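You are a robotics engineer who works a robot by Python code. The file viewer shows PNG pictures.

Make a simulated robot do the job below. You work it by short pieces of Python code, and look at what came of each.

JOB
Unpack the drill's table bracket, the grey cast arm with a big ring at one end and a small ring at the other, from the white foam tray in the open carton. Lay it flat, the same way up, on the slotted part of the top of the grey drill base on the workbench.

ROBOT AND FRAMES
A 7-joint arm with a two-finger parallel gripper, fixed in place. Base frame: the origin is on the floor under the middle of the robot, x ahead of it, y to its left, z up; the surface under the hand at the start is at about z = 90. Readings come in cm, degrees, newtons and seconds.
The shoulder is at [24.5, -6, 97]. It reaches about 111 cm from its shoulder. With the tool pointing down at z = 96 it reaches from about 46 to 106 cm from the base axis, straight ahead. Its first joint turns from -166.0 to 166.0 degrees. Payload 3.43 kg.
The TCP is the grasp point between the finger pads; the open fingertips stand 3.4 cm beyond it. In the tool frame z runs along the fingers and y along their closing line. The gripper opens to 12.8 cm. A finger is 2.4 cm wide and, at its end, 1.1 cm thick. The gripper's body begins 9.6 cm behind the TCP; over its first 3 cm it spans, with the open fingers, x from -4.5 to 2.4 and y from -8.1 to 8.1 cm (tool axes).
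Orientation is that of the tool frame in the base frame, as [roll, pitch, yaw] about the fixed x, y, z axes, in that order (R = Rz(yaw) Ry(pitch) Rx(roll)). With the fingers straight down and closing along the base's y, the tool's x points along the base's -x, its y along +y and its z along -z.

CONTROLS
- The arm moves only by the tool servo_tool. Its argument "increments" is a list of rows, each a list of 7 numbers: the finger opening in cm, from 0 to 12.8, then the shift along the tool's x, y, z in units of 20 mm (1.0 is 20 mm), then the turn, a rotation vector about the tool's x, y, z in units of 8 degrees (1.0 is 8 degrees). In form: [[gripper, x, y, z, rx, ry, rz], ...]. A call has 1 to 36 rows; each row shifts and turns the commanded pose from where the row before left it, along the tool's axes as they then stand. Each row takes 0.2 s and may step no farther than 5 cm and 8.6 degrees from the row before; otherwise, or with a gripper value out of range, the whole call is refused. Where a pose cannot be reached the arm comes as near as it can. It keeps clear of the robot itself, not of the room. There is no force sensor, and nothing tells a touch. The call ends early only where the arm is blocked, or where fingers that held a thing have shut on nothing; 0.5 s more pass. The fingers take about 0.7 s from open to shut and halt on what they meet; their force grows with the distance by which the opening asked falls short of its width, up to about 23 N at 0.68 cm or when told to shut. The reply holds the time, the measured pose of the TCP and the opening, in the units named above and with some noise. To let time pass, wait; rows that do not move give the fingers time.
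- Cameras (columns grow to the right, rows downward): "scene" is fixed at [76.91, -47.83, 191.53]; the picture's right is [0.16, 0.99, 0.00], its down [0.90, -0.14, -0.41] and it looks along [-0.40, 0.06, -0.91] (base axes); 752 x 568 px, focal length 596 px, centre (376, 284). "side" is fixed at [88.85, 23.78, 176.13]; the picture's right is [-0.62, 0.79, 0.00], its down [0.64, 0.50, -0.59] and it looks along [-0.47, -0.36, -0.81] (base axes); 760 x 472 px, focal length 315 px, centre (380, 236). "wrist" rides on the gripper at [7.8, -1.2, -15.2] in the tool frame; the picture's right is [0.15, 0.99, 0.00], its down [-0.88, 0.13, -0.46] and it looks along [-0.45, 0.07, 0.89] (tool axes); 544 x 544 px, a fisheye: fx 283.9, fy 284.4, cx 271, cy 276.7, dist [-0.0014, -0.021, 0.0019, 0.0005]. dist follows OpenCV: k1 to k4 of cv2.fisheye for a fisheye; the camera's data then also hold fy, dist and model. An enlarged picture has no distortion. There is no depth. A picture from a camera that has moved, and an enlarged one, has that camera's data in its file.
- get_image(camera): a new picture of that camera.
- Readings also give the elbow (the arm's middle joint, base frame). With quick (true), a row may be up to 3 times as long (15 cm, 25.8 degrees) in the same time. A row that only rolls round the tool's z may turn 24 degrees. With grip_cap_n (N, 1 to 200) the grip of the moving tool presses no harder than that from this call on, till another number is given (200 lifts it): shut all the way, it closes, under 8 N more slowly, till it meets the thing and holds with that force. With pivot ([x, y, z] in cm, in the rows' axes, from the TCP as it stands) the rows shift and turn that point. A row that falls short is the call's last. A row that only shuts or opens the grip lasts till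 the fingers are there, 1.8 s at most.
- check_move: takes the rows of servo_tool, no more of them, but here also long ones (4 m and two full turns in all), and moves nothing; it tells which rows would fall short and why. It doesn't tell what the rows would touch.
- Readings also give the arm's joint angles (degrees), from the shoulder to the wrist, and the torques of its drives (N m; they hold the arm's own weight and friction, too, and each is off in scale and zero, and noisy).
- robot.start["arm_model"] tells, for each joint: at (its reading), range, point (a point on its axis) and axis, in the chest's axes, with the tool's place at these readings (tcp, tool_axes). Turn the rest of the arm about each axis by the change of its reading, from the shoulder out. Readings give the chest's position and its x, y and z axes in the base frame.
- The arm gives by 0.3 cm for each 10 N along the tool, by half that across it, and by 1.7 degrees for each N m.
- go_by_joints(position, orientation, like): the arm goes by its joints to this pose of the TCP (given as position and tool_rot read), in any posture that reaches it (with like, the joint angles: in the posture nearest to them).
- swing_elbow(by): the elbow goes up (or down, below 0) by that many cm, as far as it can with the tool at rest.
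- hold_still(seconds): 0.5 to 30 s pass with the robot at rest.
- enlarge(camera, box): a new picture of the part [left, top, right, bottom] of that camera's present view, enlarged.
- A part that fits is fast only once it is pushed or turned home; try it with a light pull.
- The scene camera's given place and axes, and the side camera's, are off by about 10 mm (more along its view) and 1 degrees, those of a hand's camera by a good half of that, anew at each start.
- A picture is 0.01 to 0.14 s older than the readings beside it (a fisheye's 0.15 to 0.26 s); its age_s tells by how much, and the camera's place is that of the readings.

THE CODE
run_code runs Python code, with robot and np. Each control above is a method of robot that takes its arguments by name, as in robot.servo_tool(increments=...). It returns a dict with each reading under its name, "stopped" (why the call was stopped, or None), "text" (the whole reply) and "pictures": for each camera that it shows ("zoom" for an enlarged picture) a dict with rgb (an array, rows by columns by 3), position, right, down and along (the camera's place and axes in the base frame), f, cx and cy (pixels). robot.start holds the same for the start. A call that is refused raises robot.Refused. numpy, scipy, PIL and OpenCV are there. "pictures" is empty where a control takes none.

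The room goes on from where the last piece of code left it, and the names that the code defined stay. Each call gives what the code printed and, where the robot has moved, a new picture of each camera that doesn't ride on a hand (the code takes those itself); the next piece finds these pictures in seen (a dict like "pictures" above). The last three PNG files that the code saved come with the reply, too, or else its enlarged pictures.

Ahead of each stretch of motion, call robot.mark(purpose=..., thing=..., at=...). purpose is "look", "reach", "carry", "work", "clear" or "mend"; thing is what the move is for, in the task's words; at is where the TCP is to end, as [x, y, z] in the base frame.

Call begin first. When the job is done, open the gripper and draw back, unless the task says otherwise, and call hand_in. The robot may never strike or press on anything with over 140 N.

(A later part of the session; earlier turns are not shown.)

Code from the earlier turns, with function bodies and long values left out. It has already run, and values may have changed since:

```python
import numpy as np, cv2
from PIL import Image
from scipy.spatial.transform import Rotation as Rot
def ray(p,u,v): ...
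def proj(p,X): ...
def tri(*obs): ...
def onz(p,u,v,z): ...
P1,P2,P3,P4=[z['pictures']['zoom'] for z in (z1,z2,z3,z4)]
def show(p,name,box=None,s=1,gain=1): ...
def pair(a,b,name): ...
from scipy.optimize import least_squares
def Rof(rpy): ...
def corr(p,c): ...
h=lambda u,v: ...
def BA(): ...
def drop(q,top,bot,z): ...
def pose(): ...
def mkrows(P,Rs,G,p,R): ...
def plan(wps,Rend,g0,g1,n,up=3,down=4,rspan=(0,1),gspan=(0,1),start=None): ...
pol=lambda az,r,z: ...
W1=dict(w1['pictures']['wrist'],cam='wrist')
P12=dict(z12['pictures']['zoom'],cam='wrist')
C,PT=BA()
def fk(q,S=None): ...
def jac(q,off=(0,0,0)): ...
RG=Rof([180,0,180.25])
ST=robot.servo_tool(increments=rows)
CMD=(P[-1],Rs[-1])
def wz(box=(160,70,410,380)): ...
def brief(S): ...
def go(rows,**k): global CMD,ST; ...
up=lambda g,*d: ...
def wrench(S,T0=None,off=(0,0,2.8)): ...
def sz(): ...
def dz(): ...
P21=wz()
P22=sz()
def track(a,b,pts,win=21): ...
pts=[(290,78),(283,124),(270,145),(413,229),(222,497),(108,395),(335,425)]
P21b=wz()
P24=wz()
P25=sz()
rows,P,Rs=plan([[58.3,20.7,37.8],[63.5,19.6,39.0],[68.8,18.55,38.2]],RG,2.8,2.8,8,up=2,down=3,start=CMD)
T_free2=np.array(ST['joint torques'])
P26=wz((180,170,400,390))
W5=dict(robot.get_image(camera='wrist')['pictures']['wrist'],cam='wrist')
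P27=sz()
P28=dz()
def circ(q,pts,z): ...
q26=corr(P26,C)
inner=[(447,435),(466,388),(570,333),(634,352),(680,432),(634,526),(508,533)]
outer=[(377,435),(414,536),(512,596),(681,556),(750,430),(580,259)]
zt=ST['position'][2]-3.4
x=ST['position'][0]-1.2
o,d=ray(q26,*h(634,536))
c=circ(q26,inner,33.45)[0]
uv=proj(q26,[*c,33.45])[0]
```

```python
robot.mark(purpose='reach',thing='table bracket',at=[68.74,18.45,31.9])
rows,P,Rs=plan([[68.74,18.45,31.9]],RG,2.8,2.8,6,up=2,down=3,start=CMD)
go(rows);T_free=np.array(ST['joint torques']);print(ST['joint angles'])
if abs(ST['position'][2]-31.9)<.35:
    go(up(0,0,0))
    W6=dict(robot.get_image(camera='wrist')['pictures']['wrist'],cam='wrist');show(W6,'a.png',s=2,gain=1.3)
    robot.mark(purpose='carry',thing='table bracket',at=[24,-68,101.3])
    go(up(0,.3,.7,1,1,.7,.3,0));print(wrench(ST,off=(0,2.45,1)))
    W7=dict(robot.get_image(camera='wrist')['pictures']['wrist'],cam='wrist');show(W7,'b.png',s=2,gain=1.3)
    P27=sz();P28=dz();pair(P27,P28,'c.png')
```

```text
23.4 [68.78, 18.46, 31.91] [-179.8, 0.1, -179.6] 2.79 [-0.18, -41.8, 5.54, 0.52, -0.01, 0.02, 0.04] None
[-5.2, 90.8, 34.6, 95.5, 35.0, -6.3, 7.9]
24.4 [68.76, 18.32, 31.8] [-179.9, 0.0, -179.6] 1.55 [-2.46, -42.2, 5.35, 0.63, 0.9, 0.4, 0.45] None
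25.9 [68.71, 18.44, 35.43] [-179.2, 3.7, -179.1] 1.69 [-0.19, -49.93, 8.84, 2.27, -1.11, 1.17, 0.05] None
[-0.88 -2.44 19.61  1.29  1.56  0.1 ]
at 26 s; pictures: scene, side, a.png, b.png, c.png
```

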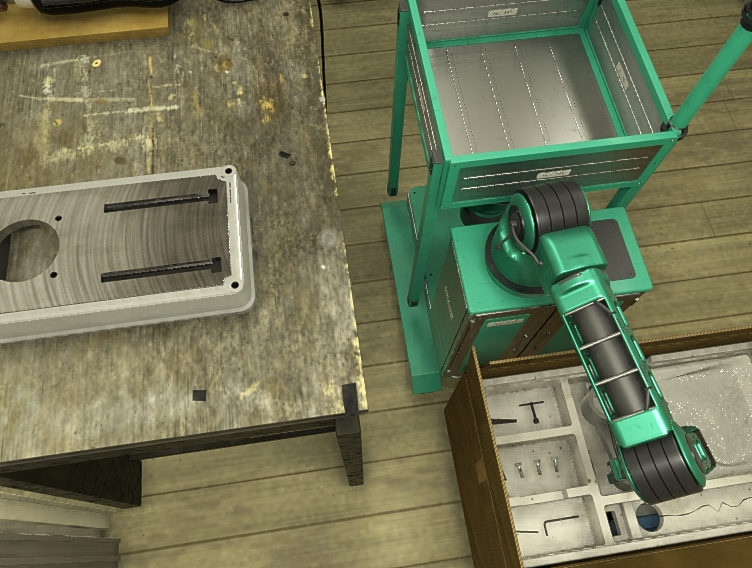

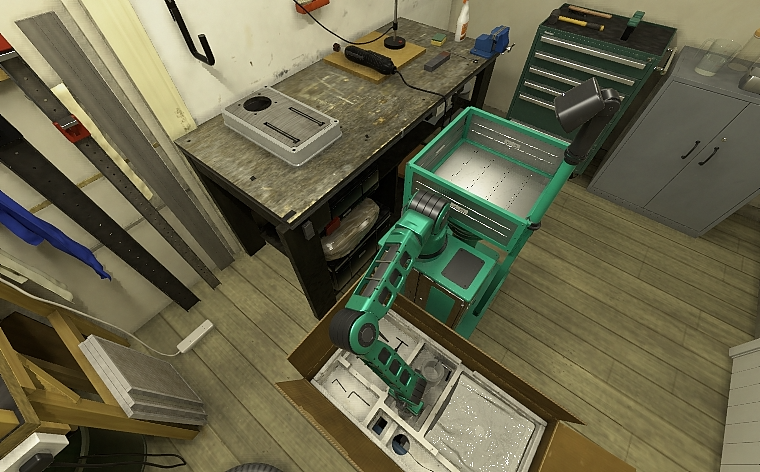

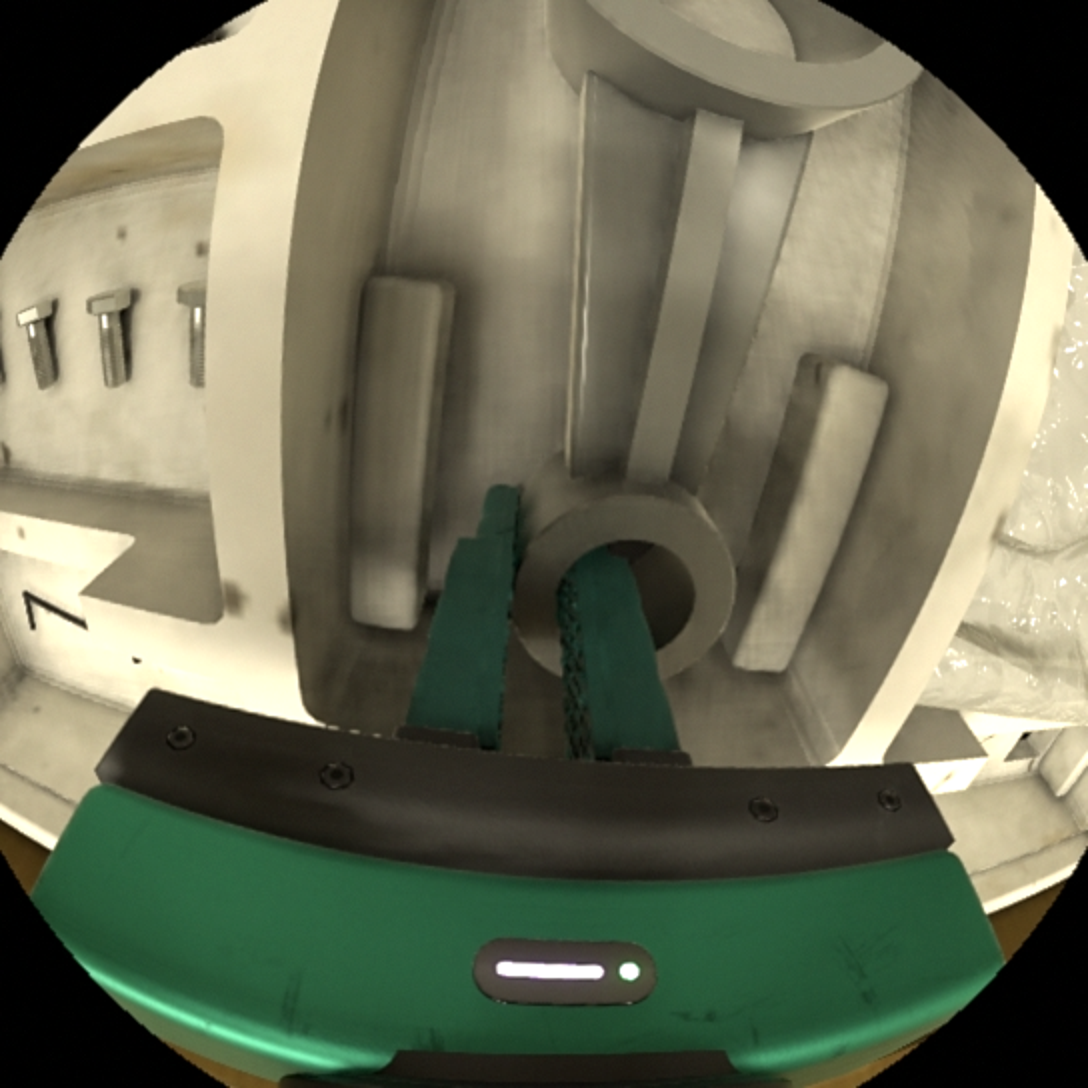

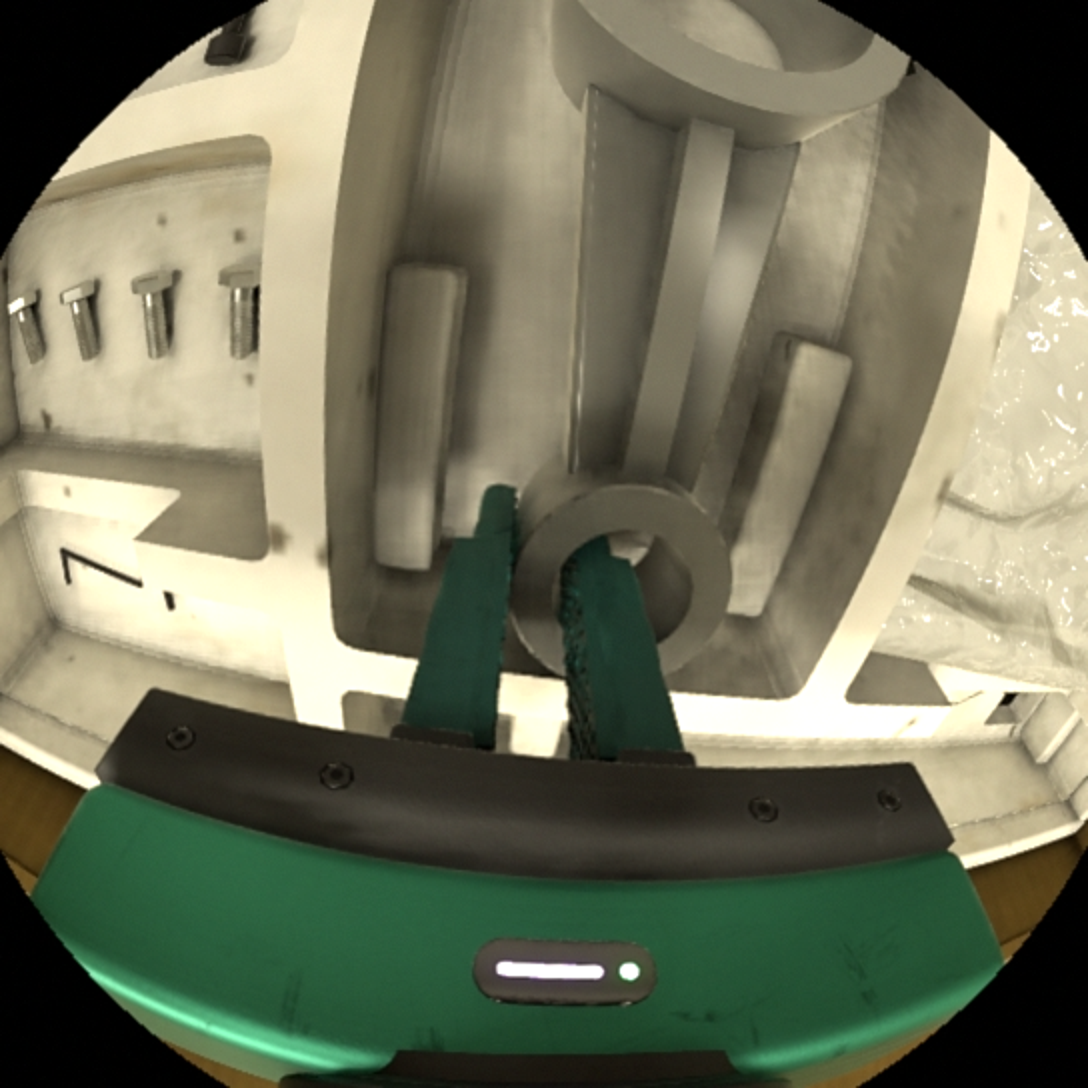

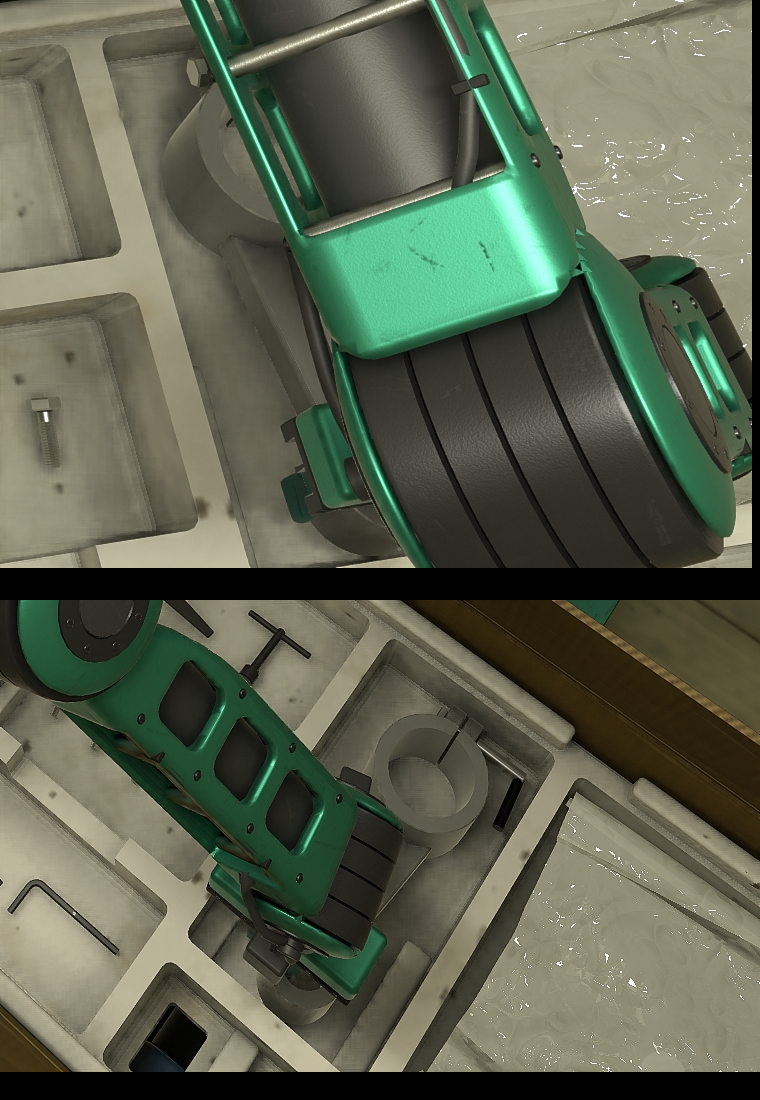

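```python
robot.mark(purpose='carry',thing='table bracket',at=[24,-68,101.3])
rows,P,Rs=plan([[68.6,18.45,38.9]],Rof([180,-6,180.25]),0,0,7,up=2,down=3,start=CMD)
go(rows+up(0,0));print(wrench(ST,T_free2,off=(0,2.45,1)))
W8=dict(robot.get_image(camera='wrist')['pictures']['wrist'],cam='wrist');show(W8,'a.png',s=2,gain=1.3)
BX=(200,20,470,360)
P29=wz(BX)
S=robot.hold_still(seconds=1.0);brief(S);print(wrench(S,T_free2,off=(0,2.45,1)))
P30=wz(BX);show(P30,'b.png',s=2,gain=1.3)
P27=sz();P28=dz();pair(P27,P28,'c.png')
print('diff',np.abs(cv2.GaussianBlur(P29['rgb'].astype(float),(5,5),1)-cv2.GaussianBlur(P30['rgb'].astype(float),(5,5),1)).max())
```

```text
27.6 [68.59, 18.44, 38.37] [-179.4, -4.1, -179.6] 2.19 [0.06, -50.78, 8.62, -0.29, -0.76, 0.91, 0.03] None
[ 2.56 -0.16 16.4   0.27  1.46  0.06]
28.6 [68.62, 18.45, 38.37] [-179.6, -4.4, -179.5] 2.19 [0.11, -51.44, 8.16, -0.98, -0.48, 0.68, 0.03] None
[ 3.85  0.18 15.92 -0.06  1.51  0.11]
diff 126.601732221099
at 29 s; pictures: scene, side, a.png, b.png, c.png
```

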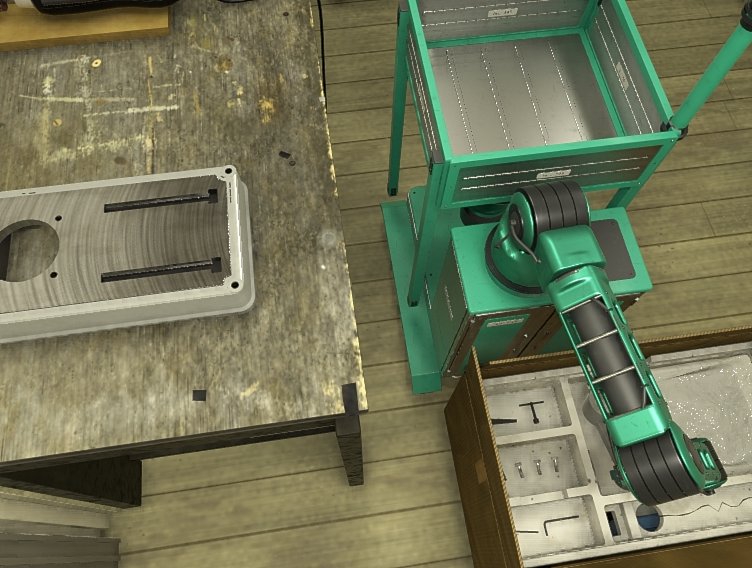

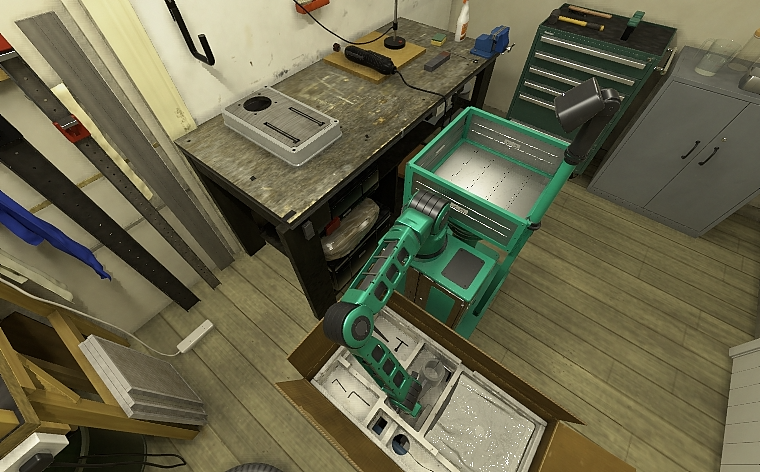

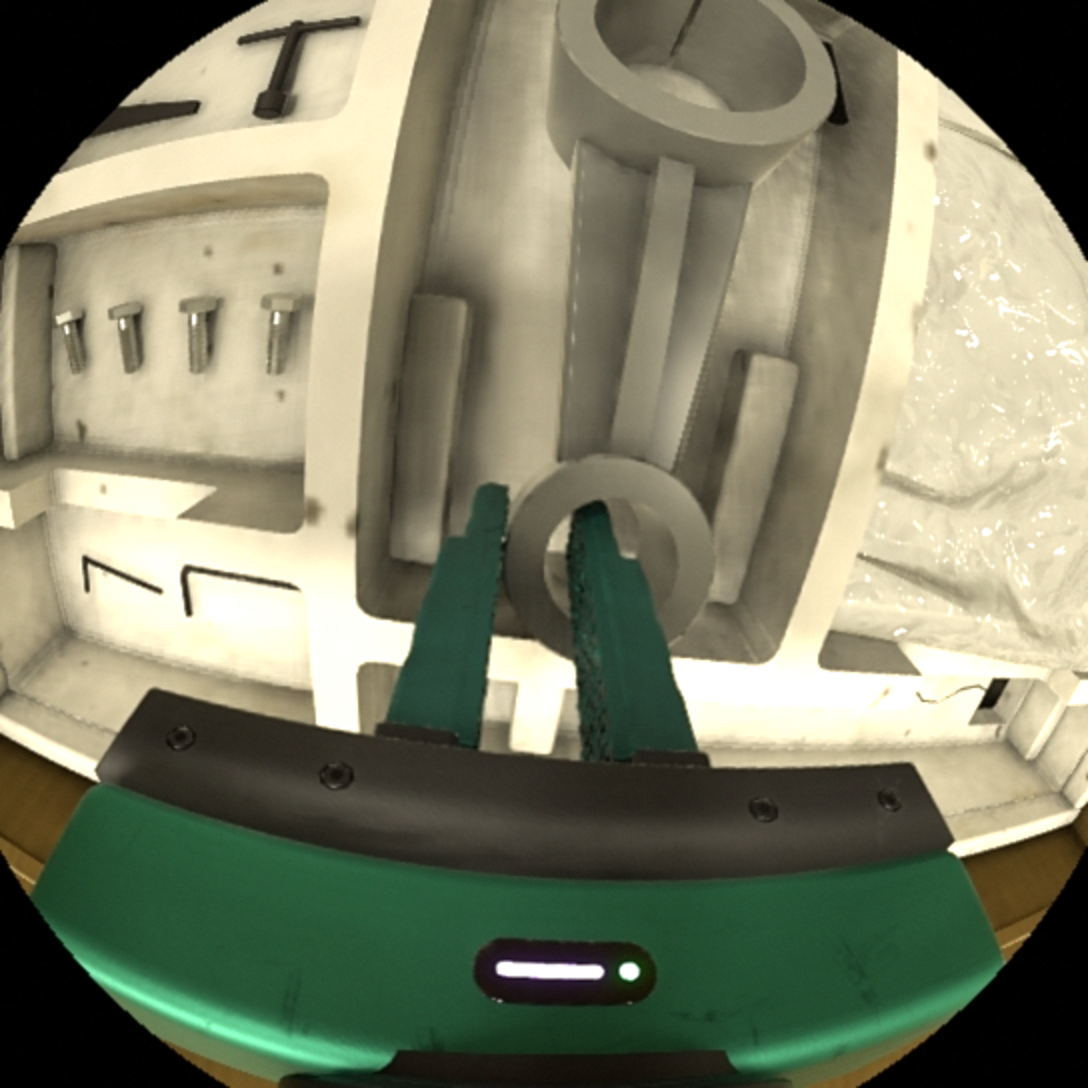

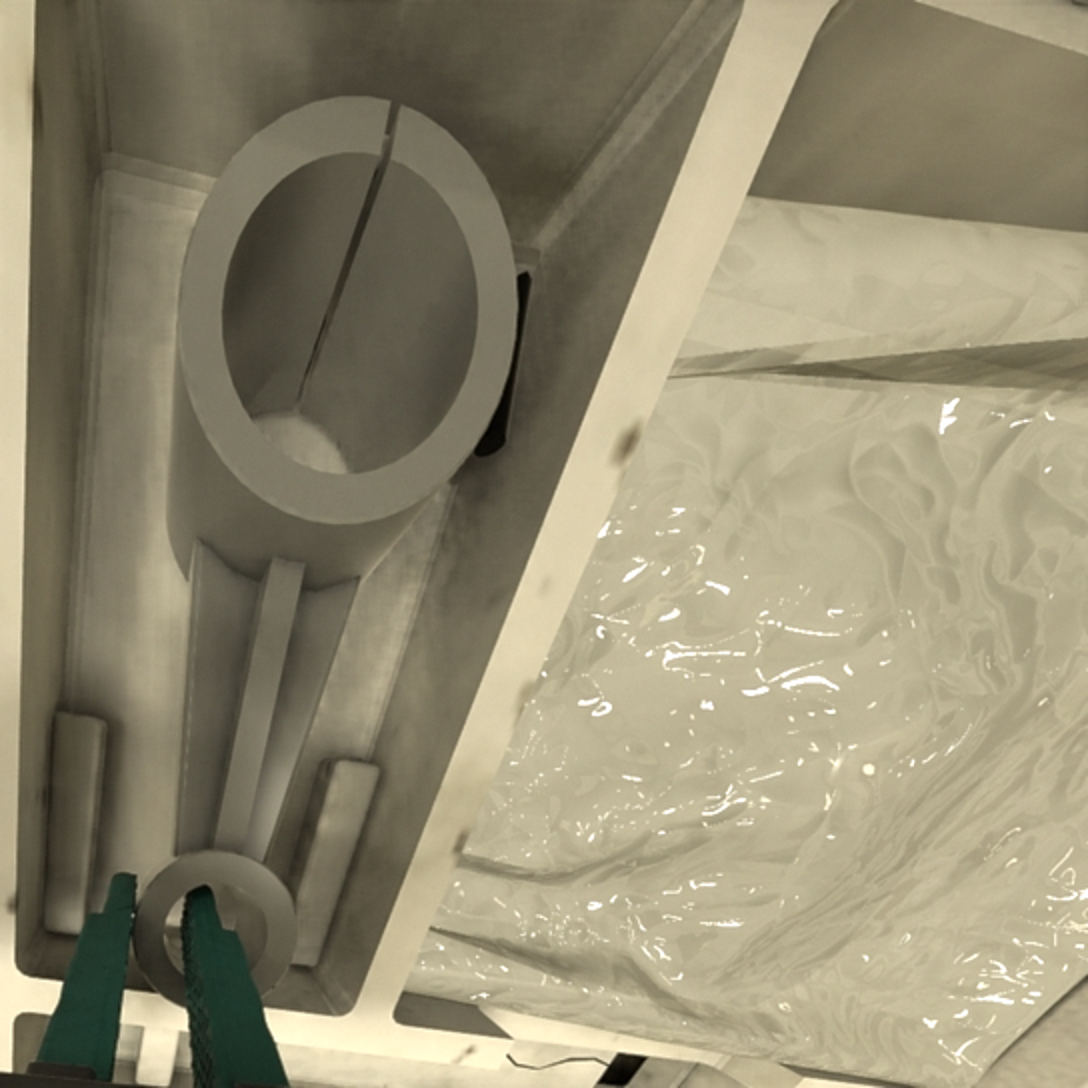

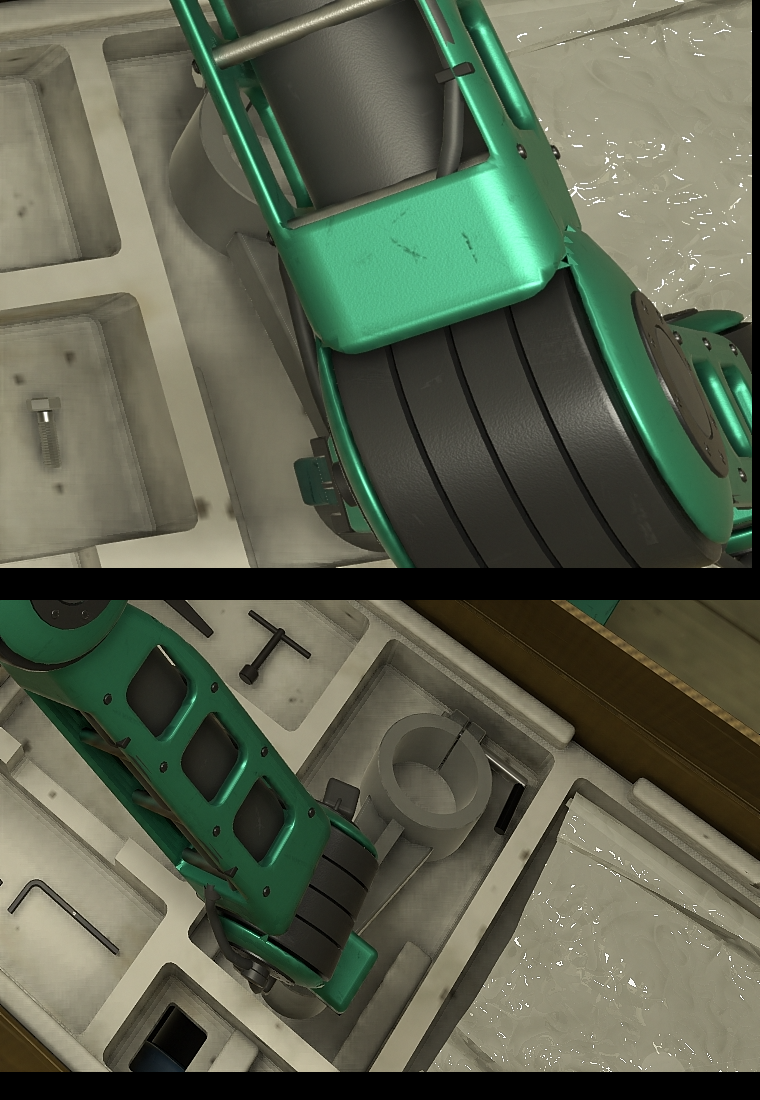

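```python
from scipy.ndimage import map_coordinates,gaussian_filter
th=np.linspace(0,2*np.pi,721)
cir=lambda x,r,z:np.stack([x+r*np.cos(th),r*np.sin(th),np.full_like(th,z)],1)
lin=lambda a,b:np.linspace(a,b,400)
CUR={'bo':cir(0,5.05,6.65),'bi':cir(0,3.79,6.65),'so':cir(18.63,3.24,5.5),'si':cir(18.63,2.03,5.5),'rl':lin([5,-.61,4.45],[15.45,-.61,4.1]),'rr':lin([5,.61,4.45],[15.45,.61,4.1]),
'rbl':np.array([[5.01,-.61,4.45]]),'rbr':np.array([[5.01,.61,4.45]]),'sb':np.array([[-3.79,0,0]])}
# wrist camera in the tool frame
A_=np.stack([[0.1458,0.9893,0],[-0.8811,0.1299,-0.4548],[-0.45,0.0663,0.8906]],1);U_,_,V_=np.linalg.svd(A_);A_=U_@V_
WT=corr(dict(W1,position=np.array([7.8,-1.25,-15.25]),right=A_[:,0],down=A_[:,1],along=A_[:,2]),C)
RB0=np.diag([-1.,1,-1])
def TB(x): return x[:3],Rot.from_rotvec(np.radians(x[3:])).as_matrix()@RB0   # pose of the small ring's middle in the tool frame
def toT(x,X):
    t,R=TB(x);return (np.atleast_2d(X)-[18.63,0,2.75])@R.T+t
def fitB(obs,x0):
    def res(x):
        r=[]
        for k,ps in obs.items():
            uv=proj(WT,toT(x,CUR[k]))
            for a in ps:
                a=np.array(h(*a));d=uv-a
                if len(uv)==1: r+=list(d[0])
                else:
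                    i=min(np.argmin((d**2).sum(1)),len(uv)-2);t=uv[i+1]-uv[i];t/=np.linalg.norm(t);r.append(d[i,0]*t[1]-d[i,1]*t[0])
        return r
    s=least_squares(res,x0,diff_step=None,x_scale=[1,1,1,5,5,5]);return s.x,np.sqrt(2*s.cost/len(s.fun))
def overlay(W,x,name):
    im=cv2.resize(np.clip(W['rgb']*1.3,0,255).astype(np.uint8),None,fx=2,fy=2,interpolation=cv2.INTER_CUBIC)
    for k in CUR:
        for u,v in proj(WT,toT(x,CUR[k]))[::12]*2+.5: cv2.circle(im,(int(round(u)),int(round(v))),1,(255,0,0),-1)
    Image.fromarray(im).save(name)
x6,e=fitB({'so':[(630,495),(735,582),(700,660),(540,662),(520,570)],'si':[(640,541),(695,592),(665,643),(580,555)],'rbl':[(696,111)],'rbr':[(743,121)],'rl':[(628,472)],'rr':[(669,478)],'bo':[(820,108),(690,78),(590,5)],'bi':[(820,62),(700,33)]},np.array([0,2.45,1,0,0,0.]));print(x6.round(2),e)
x8,e=fitB({'so':[(615,456),(714,550),(680,635),(545,642),(507,550)],'si':[(615,497),(680,558),(658,606),(544,563)],'rbl':[(660,157)],'rbr':[(694,165)],'rl':[(612,445)],'rr':[(651,452)],'bo':[(735,146),(836,80),(561,20)],'bi':[(730,113),(805,70),(596,15)],'sb':[(669,63)]},np.array([0,2.15,1,0,-18,0.]));print(x8.round(2),e)
overlay(W8,x8,'a.png')
def fing(x,w):
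    t,R=TB(x)
    for n,p in [('tip front pad',[1.2,w/2,3.4]),('tip front back',[1.2,w/2+1.1,3.4])]:
        b=R.T@(np.array(p)-t);print(n,'r',np.hypot(*b[:2]).round(2),'height',(b[2]+2.75).round(2),b[:2].round(2))
    for n,p in [('rear pad',[-1.2,w/2,0]),('rear back',[-1.2,w/2+1.7,0])]:
        b=R.T@(np.array(p)-t);d=R.T@[0,0,1];b=b+d*(2.75-b[2])/d[2];print(n,'r',np.hypot(*b[:2]).round(2),b[:2].round(2))
fing(x6,1.55);fing(x8,2.19)
p,R=pose();print('lowest',(toT(x8,cir(0,5.05,0))@R.T+p)[:,2].min())
```

```text
[ 0.12  2.73  1.36 -2.51  0.77  0.35] 0.8348785441623319
[ -0.14   2.26   2.53   0.82 -16.35   2.59] 0.978209996833193
tip front pad r 2.3 height 0.78 [-1.04 -2.05]
tip front back r 1.42 height 0.73 [-1.05 -0.95]
rear pad r 2.24 [ 1.29 -1.83]
rear back r 1.29 [ 1.28 -0.13]
tip front pad r 1.92 height 2.27 [-1.48 -1.22]
tip front back r 1.53 height 2.29 [-1.53 -0.12]
rear pad r 2.27 [ 1.96 -1.14]
rear back r 1.96 [1.88 0.56]
lowest 28.08222072052623
at 29 s; pictures: a.png
```

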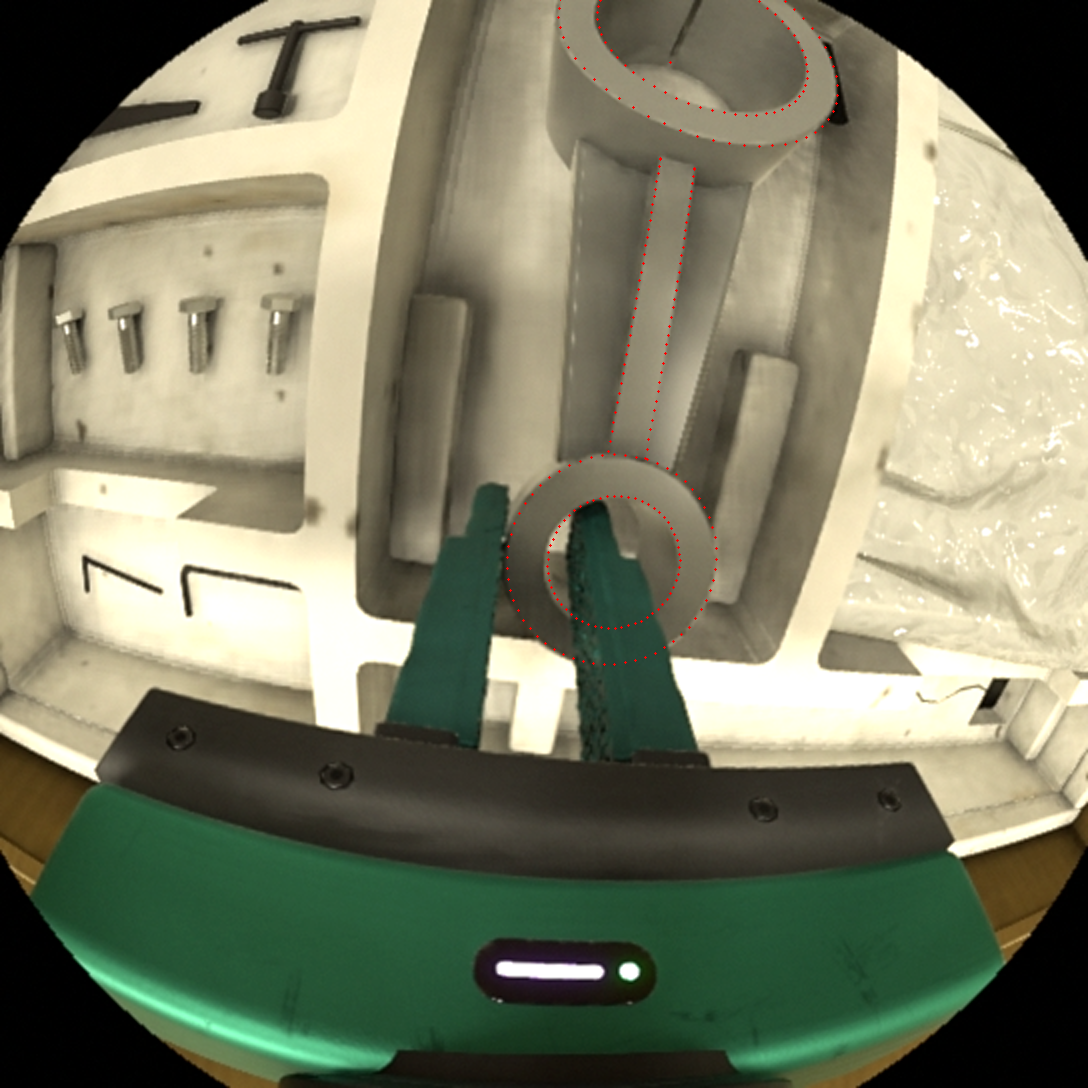

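```python
q5w=corr(W5,C);q6w=corr(W6,C);q8w=corr(W8,C)
print('rim corner',tri((q5w,*h(772,652)),(q6w,*h(838,762)),(corr(P12,C),*h(600,1079)),(corr(P1,C),582,477)))
print('wall foot',onz(q26,*h(350,470),28.1))
robot.mark(purpose='mend',thing='table bracket',at=[68.9,18.65,31.8])
rows,P,Rs=plan([[69.3,18.47,33.1]],Rof([180,-16,180.25]),0,0,8,up=3,down=3,start=CMD)
rows2,P2_,Rs2=plan([[68.92,18.65,31.8]],Rof([180,-15,180.25]),2.55,2.55,4,up=2,down=1,start=(P[-1],Rs[-1]))
go(rows+up(2.55,0)+rows2);print(ST['joint angles'],wrench(ST,off=(0,2,1)))
def wi(): return dict(robot.get_image(camera='wrist')['pictures']['wrist'],cam='wrist')
W9=wi();show(W9,'a.png',s=2,gain=1.3)
P31=wz((200,190,400,390));show(P31,'b.png',s=2,gain=1.4)
```

```text
rim corner (array([72.75, 29.13, 35.53]), [0.07, 0.12, 0.17, 0.21])
wall foot [72.39 17.22 28.1 ]
31.9 [69.09, 18.64, 31.82] [179.9, -14.9, -179.9] 2.5 [0.04, -40.2, 4.31, 0.79, 0.48, 0.7, -0.09] None
[-4.8, 92.4, 35.0, 84.1, 34.5, 16.5, 1.4] [ 1.53 -0.26 -2.96 -0.36  1.24  0.28]
at 32 s; pictures: scene, side, a.png, b.png
```

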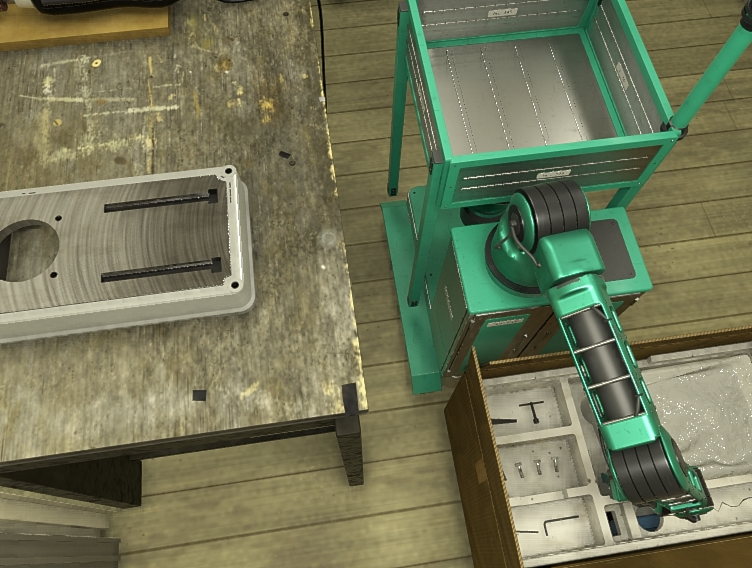

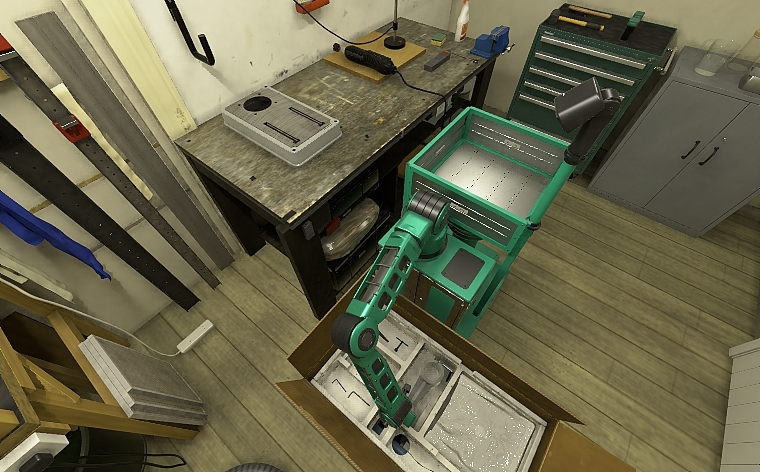

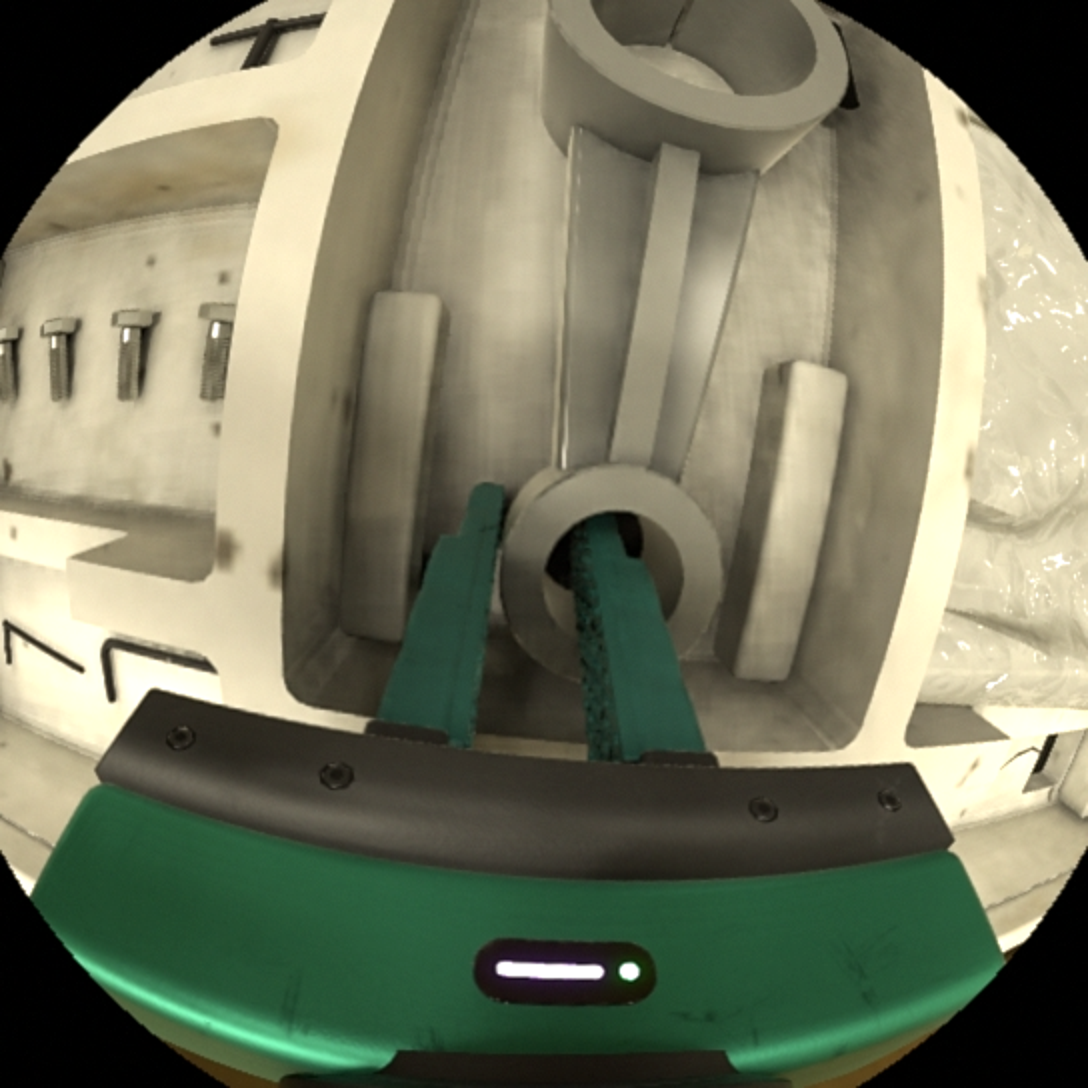

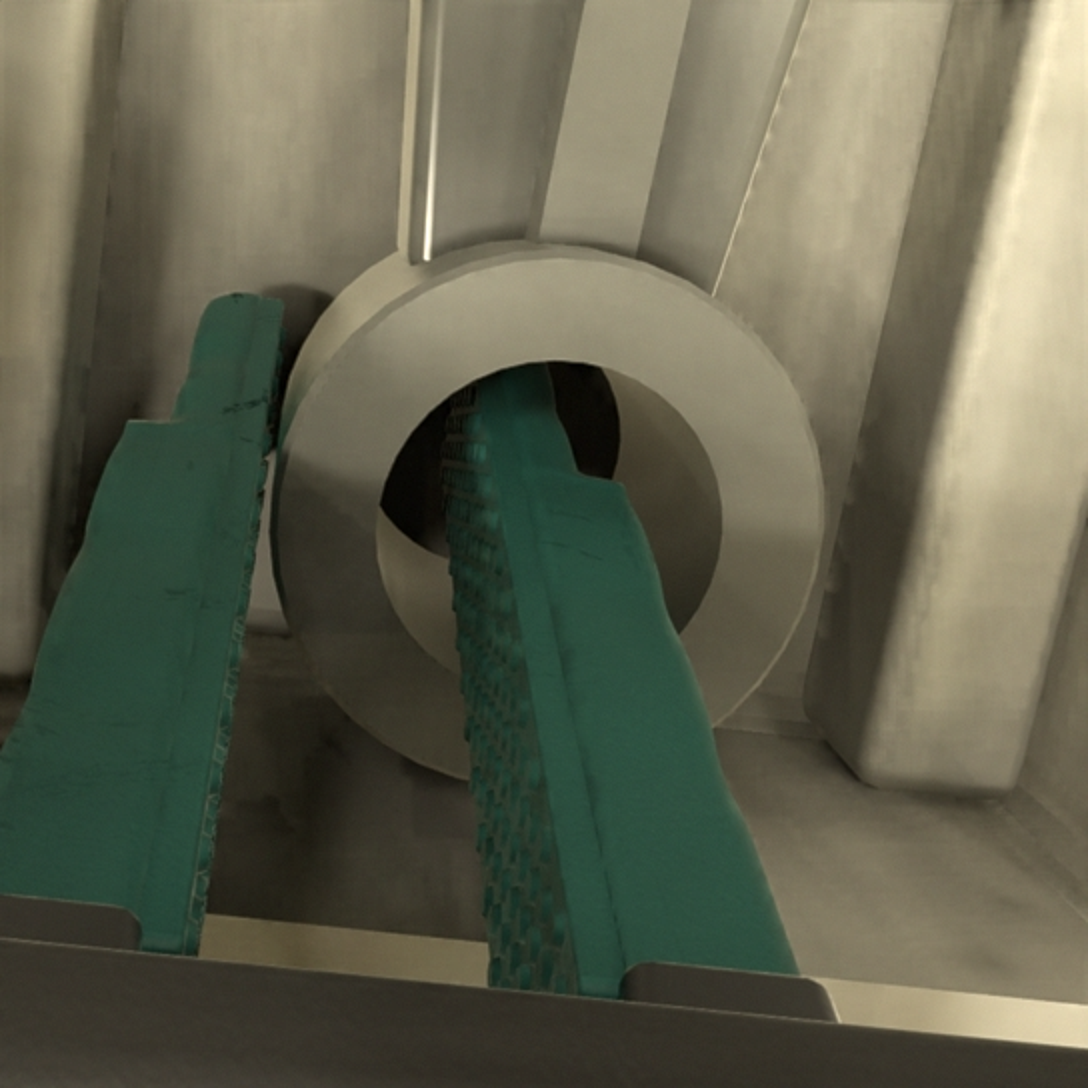

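```python
x9,e=fitB({'so':[(625,467),(723,570),(680,662),(530,655),(502,575)],'si':[(617,512),(684,575),(668,617),(543,575)],'rbl':[(662,143)],'rbr':[(700,152)],'rl':[(611,462)],'rr':[(651,468)],'bo':[(745,129),(848,65),(551,3)],'bi':[(745,97),(816,55),(624,45)],'sb':[(668,45)]},np.array([0,2.15,1,0,-15,0.]));print(x9.round(2),e)
robot.mark(purpose='carry',thing='table bracket',at=[24,-68,101.3])
p=CMD[0]
PP=[p+[dx,0,dz] for dx,dz in [(0,0),(0,0),(0,.05),(0,.1),(-.02,.3),(-.05,.8),(-.1,1.6),(-.15,2.5),(-.2,3.3),(-.22,3.8),(-.23,4),(-.23,4)]]
RR=[Rof([180,a,180.25]) for a in [-16.5,-18,-19,-19.6,-20.2,-20.8,-21.3,-21.7,-21.9,-22,-22,-22]]
go(mkrows(PP,RR,[2.55]+[0]*11,*CMD));print(ST['joint angles'],wrench(ST,off=(0,2,1)))
W10=wi();show(W10,'a.png',s=2,gain=1.3)
B2=(200,190,400,390)
P32=wz(B2);P33=wz(BX)
S=robot.hold_still(seconds=1.0);brief(S)
P34=wz(B2);P35=wz(BX);show(P34,'b.png',s=2,gain=1.4)
P27=sz();P28=dz();pair(P27,P28,'c.png')
```

```text
[ -0.05   2.15   1.34   1.06 -15.13   1.89] 0.8320462200664523
35.3 [68.84, 18.65, 35.78] [179.8, -21.0, -179.9] 2.48 [0.09, -54.02, 8.22, -1.13, -0.55, 3.45, -0.3] None
[-3.6, 89.8, 37.0, 83.8, 37.1, 25.4, -0.2] [ 9.04  1.24 19.02 -0.34  3.9   0.57]
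36.3 [69.21, 18.7, 35.9] [179.5, -21.7, -179.5] 2.48 [0.2, -53.83, 8.98, 1.42, -0.59, 4.07, -0.27] None
at 36 s; pictures: scene, side, a.png, b.png, c.png
```

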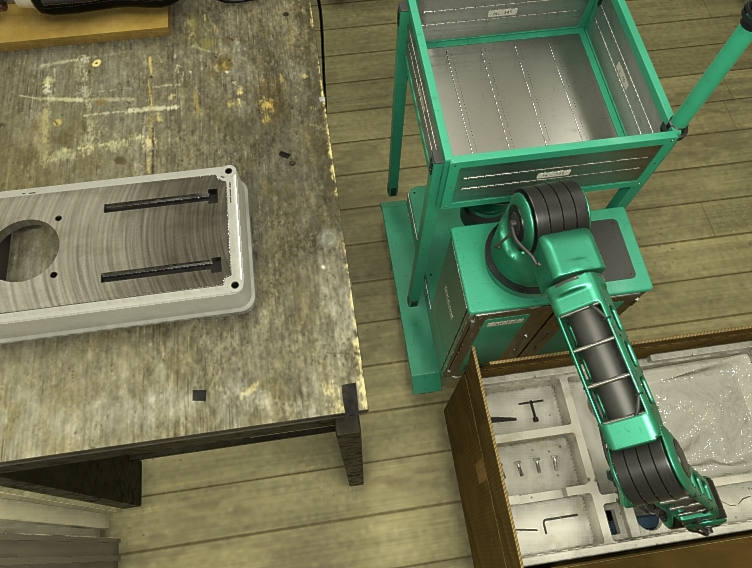

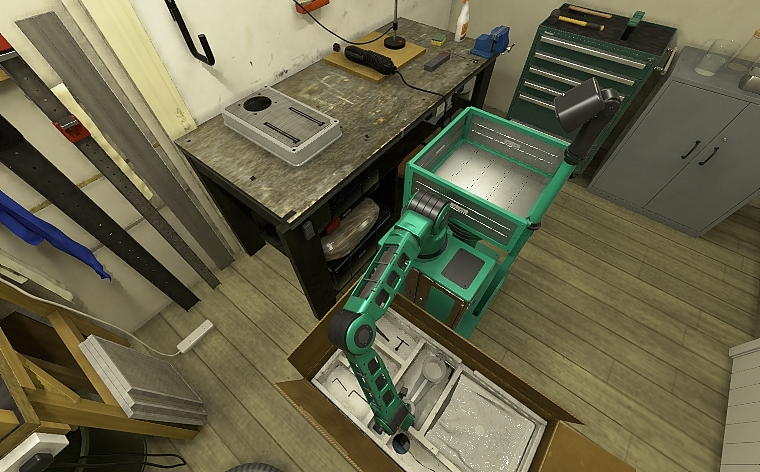

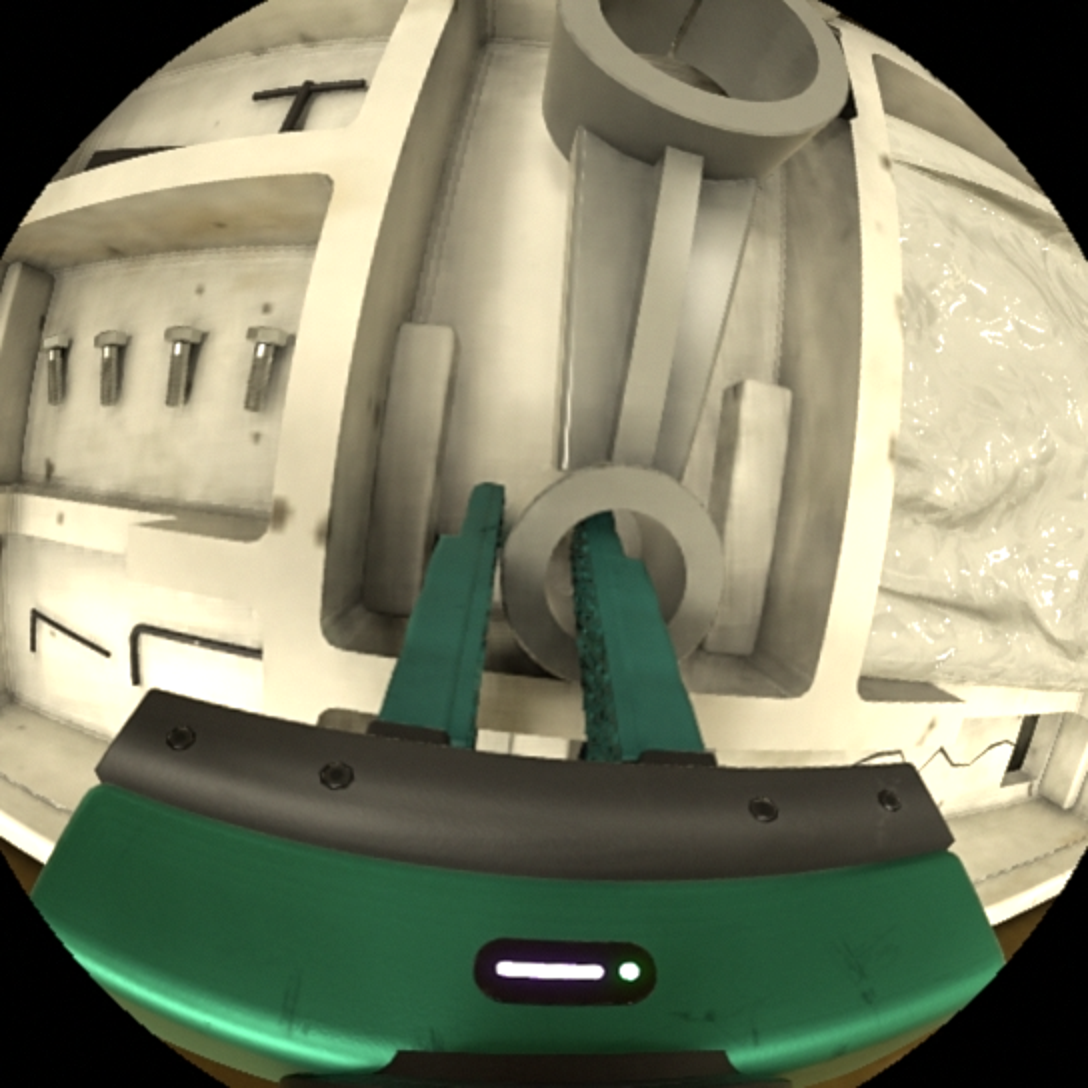

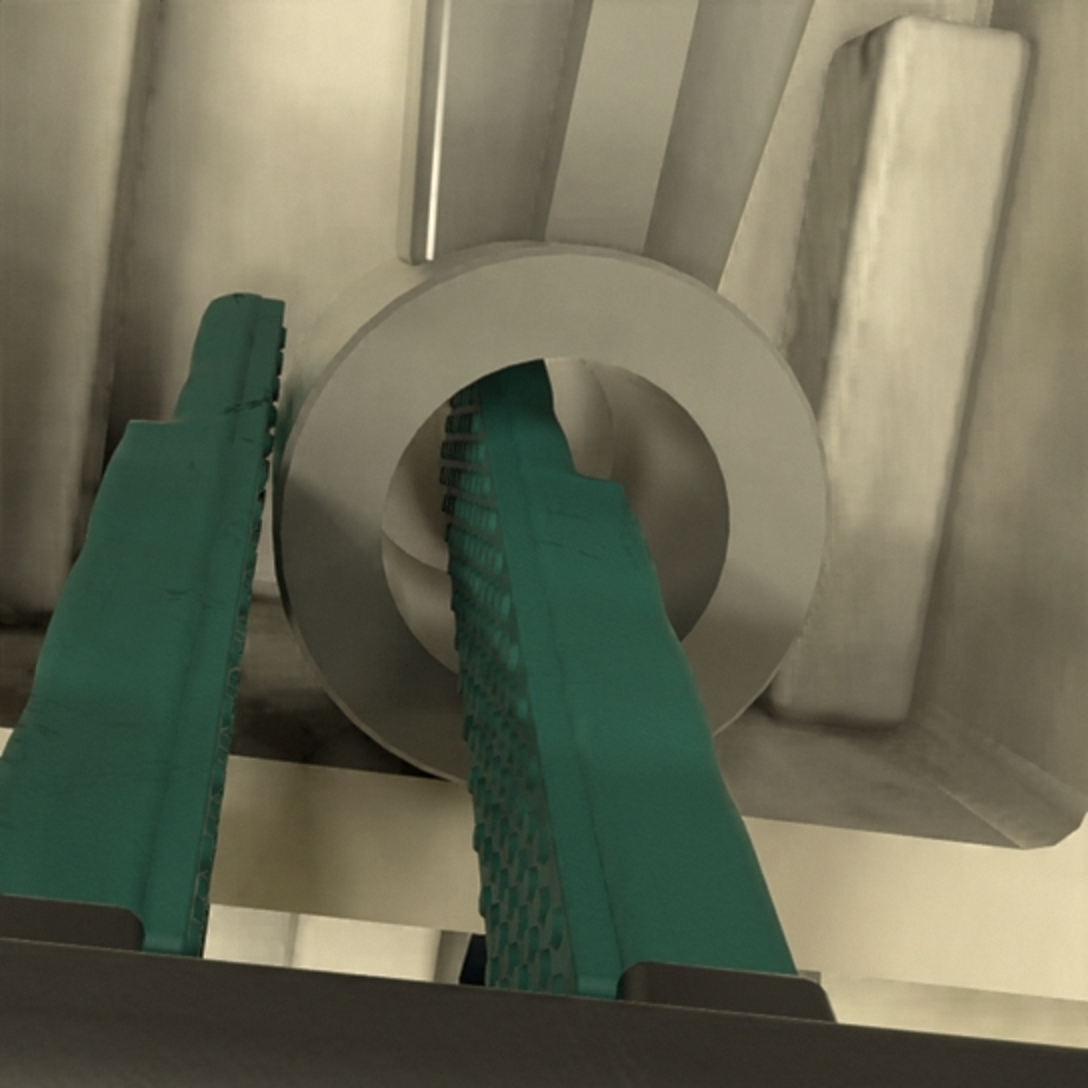

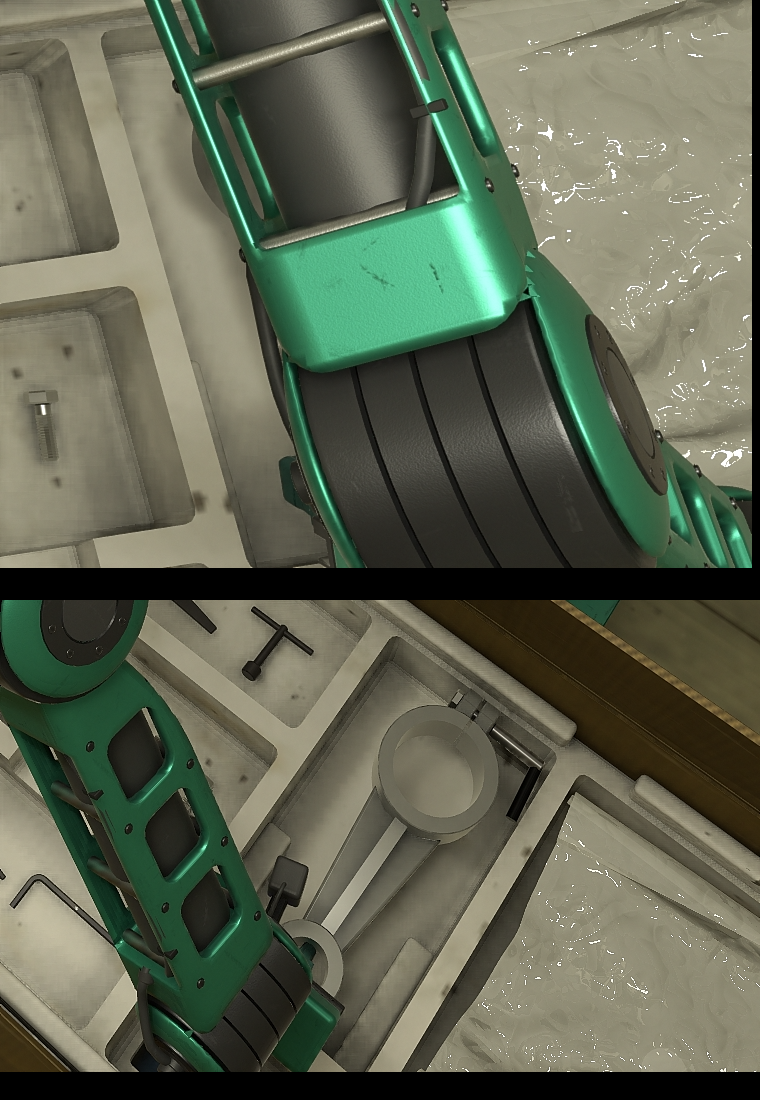

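```python
ST=S
pts2=[(215,128),(273,121),(322,124),(360,143),(272,180),(192,266),(364,255)]
print('9->10',track(P31,P32,pts2));print('creep',track(P32,P34,pts2))
W11=wi()
x10,e=fitB({'so':[(625,467),(725,570),(682,662),(530,655),(502,575)],'si':[(619,511),(686,575),(668,619),(545,575)],'rbl':[(666,146)],'rbr':[(703,156)],'rl':[(613,462)],'rr':[(653,468)],'bo':[(760,135),(848,70),(562,10)],'bi':[(760,101),(818,60),(600,3)],'sb':[(672,55)]},x9);print(x10.round(2),e)
overlay(W11,x10,'a.png')
p,R=pose();print('big bottom',(toT(x10,[[0,0,0],[18.63,0,0],[-7.9,0,3.3],[21.9,0,5.5]])@R.T+p).round(2))
qs=corr(P3,C);qd=corr(P4,C)
print('machined top',[onz(qs,*a,97.67) for a in[(556,89),(585,108),(597,348),(577,374),(0,150),(0,447),(153,272)]])
print('slots',[onz(qs,*a,97.67) for a in[(268,167),(270,188),(260,345),(262,367),(561,125),(572,339)]])
from scipy.spatial.transform import Rotation as Rot
def place_pose(yaw,small,x,z=97.67):
    t,Rb=TB(x);Rw=Rof([0,0,yaw]);R=Rw@Rb.T;return np.array([small[0],small[1],z+2.75])-R@t,R
for yaw in (60,75,90):
    pp,RP=place_pose(yaw,(25,-68.3),x9);print(pp.round(2),Rot.from_matrix(RP).as_euler('xyz',degrees=True).round(1))
```

```text
9->10 [[1.3, -0.2], [3.2, -1.7], [3.4, -1.6], [2.9, -1.9], [-10.0, 0.6], [14.4, -0.2], [3.4, -2.8]]
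creep [[0.1, -0.1], [0.2, -0.1], [0.1, -0.1], [0.1, -0.2], [0.1, -0.1], [0.1, 0.2], [0.1, -0.2]]
[ -0.03   2.14   1.19   1.52 -16.72   2.78] 0.9806737621974296
big bottom [[50.   21.48 33.67]
 [68.55 20.77 32.06]
 [42.42 21.86 37.63]
 [72.28 20.79 37.26]]
machined top [array([  8.57, -66.37,  97.67]), array([ 10.52, -64.35,  97.67]), array([ 29.96, -64.4 ,  97.67]), array([ 31.71, -65.81,  97.67]), array([   8.41, -105.63,   97.67]), array([  31.71, -103.13,   97.67]), array([ 19.93, -94.23,  97.67])]
slots [array([ 12.45, -86.79,  97.67]), array([ 14.23, -86.59,  97.67]), array([ 26.59, -86.77,  97.67]), array([ 28.26, -86.57,  97.67]), array([ 11.75, -66.13,  97.67]), array([ 29.05, -66.03,  97.67])]
[ 27.06 -69.07 101.68] [ 178.7  -15.1 -117.9]
[ 27.19 -68.51 101.68] [ 178.7  -15.1 -102.9]
[ 27.17 -67.94 101.68] [178.7 -15.1 -87.9]
at 36 s; pictures: a.png
```

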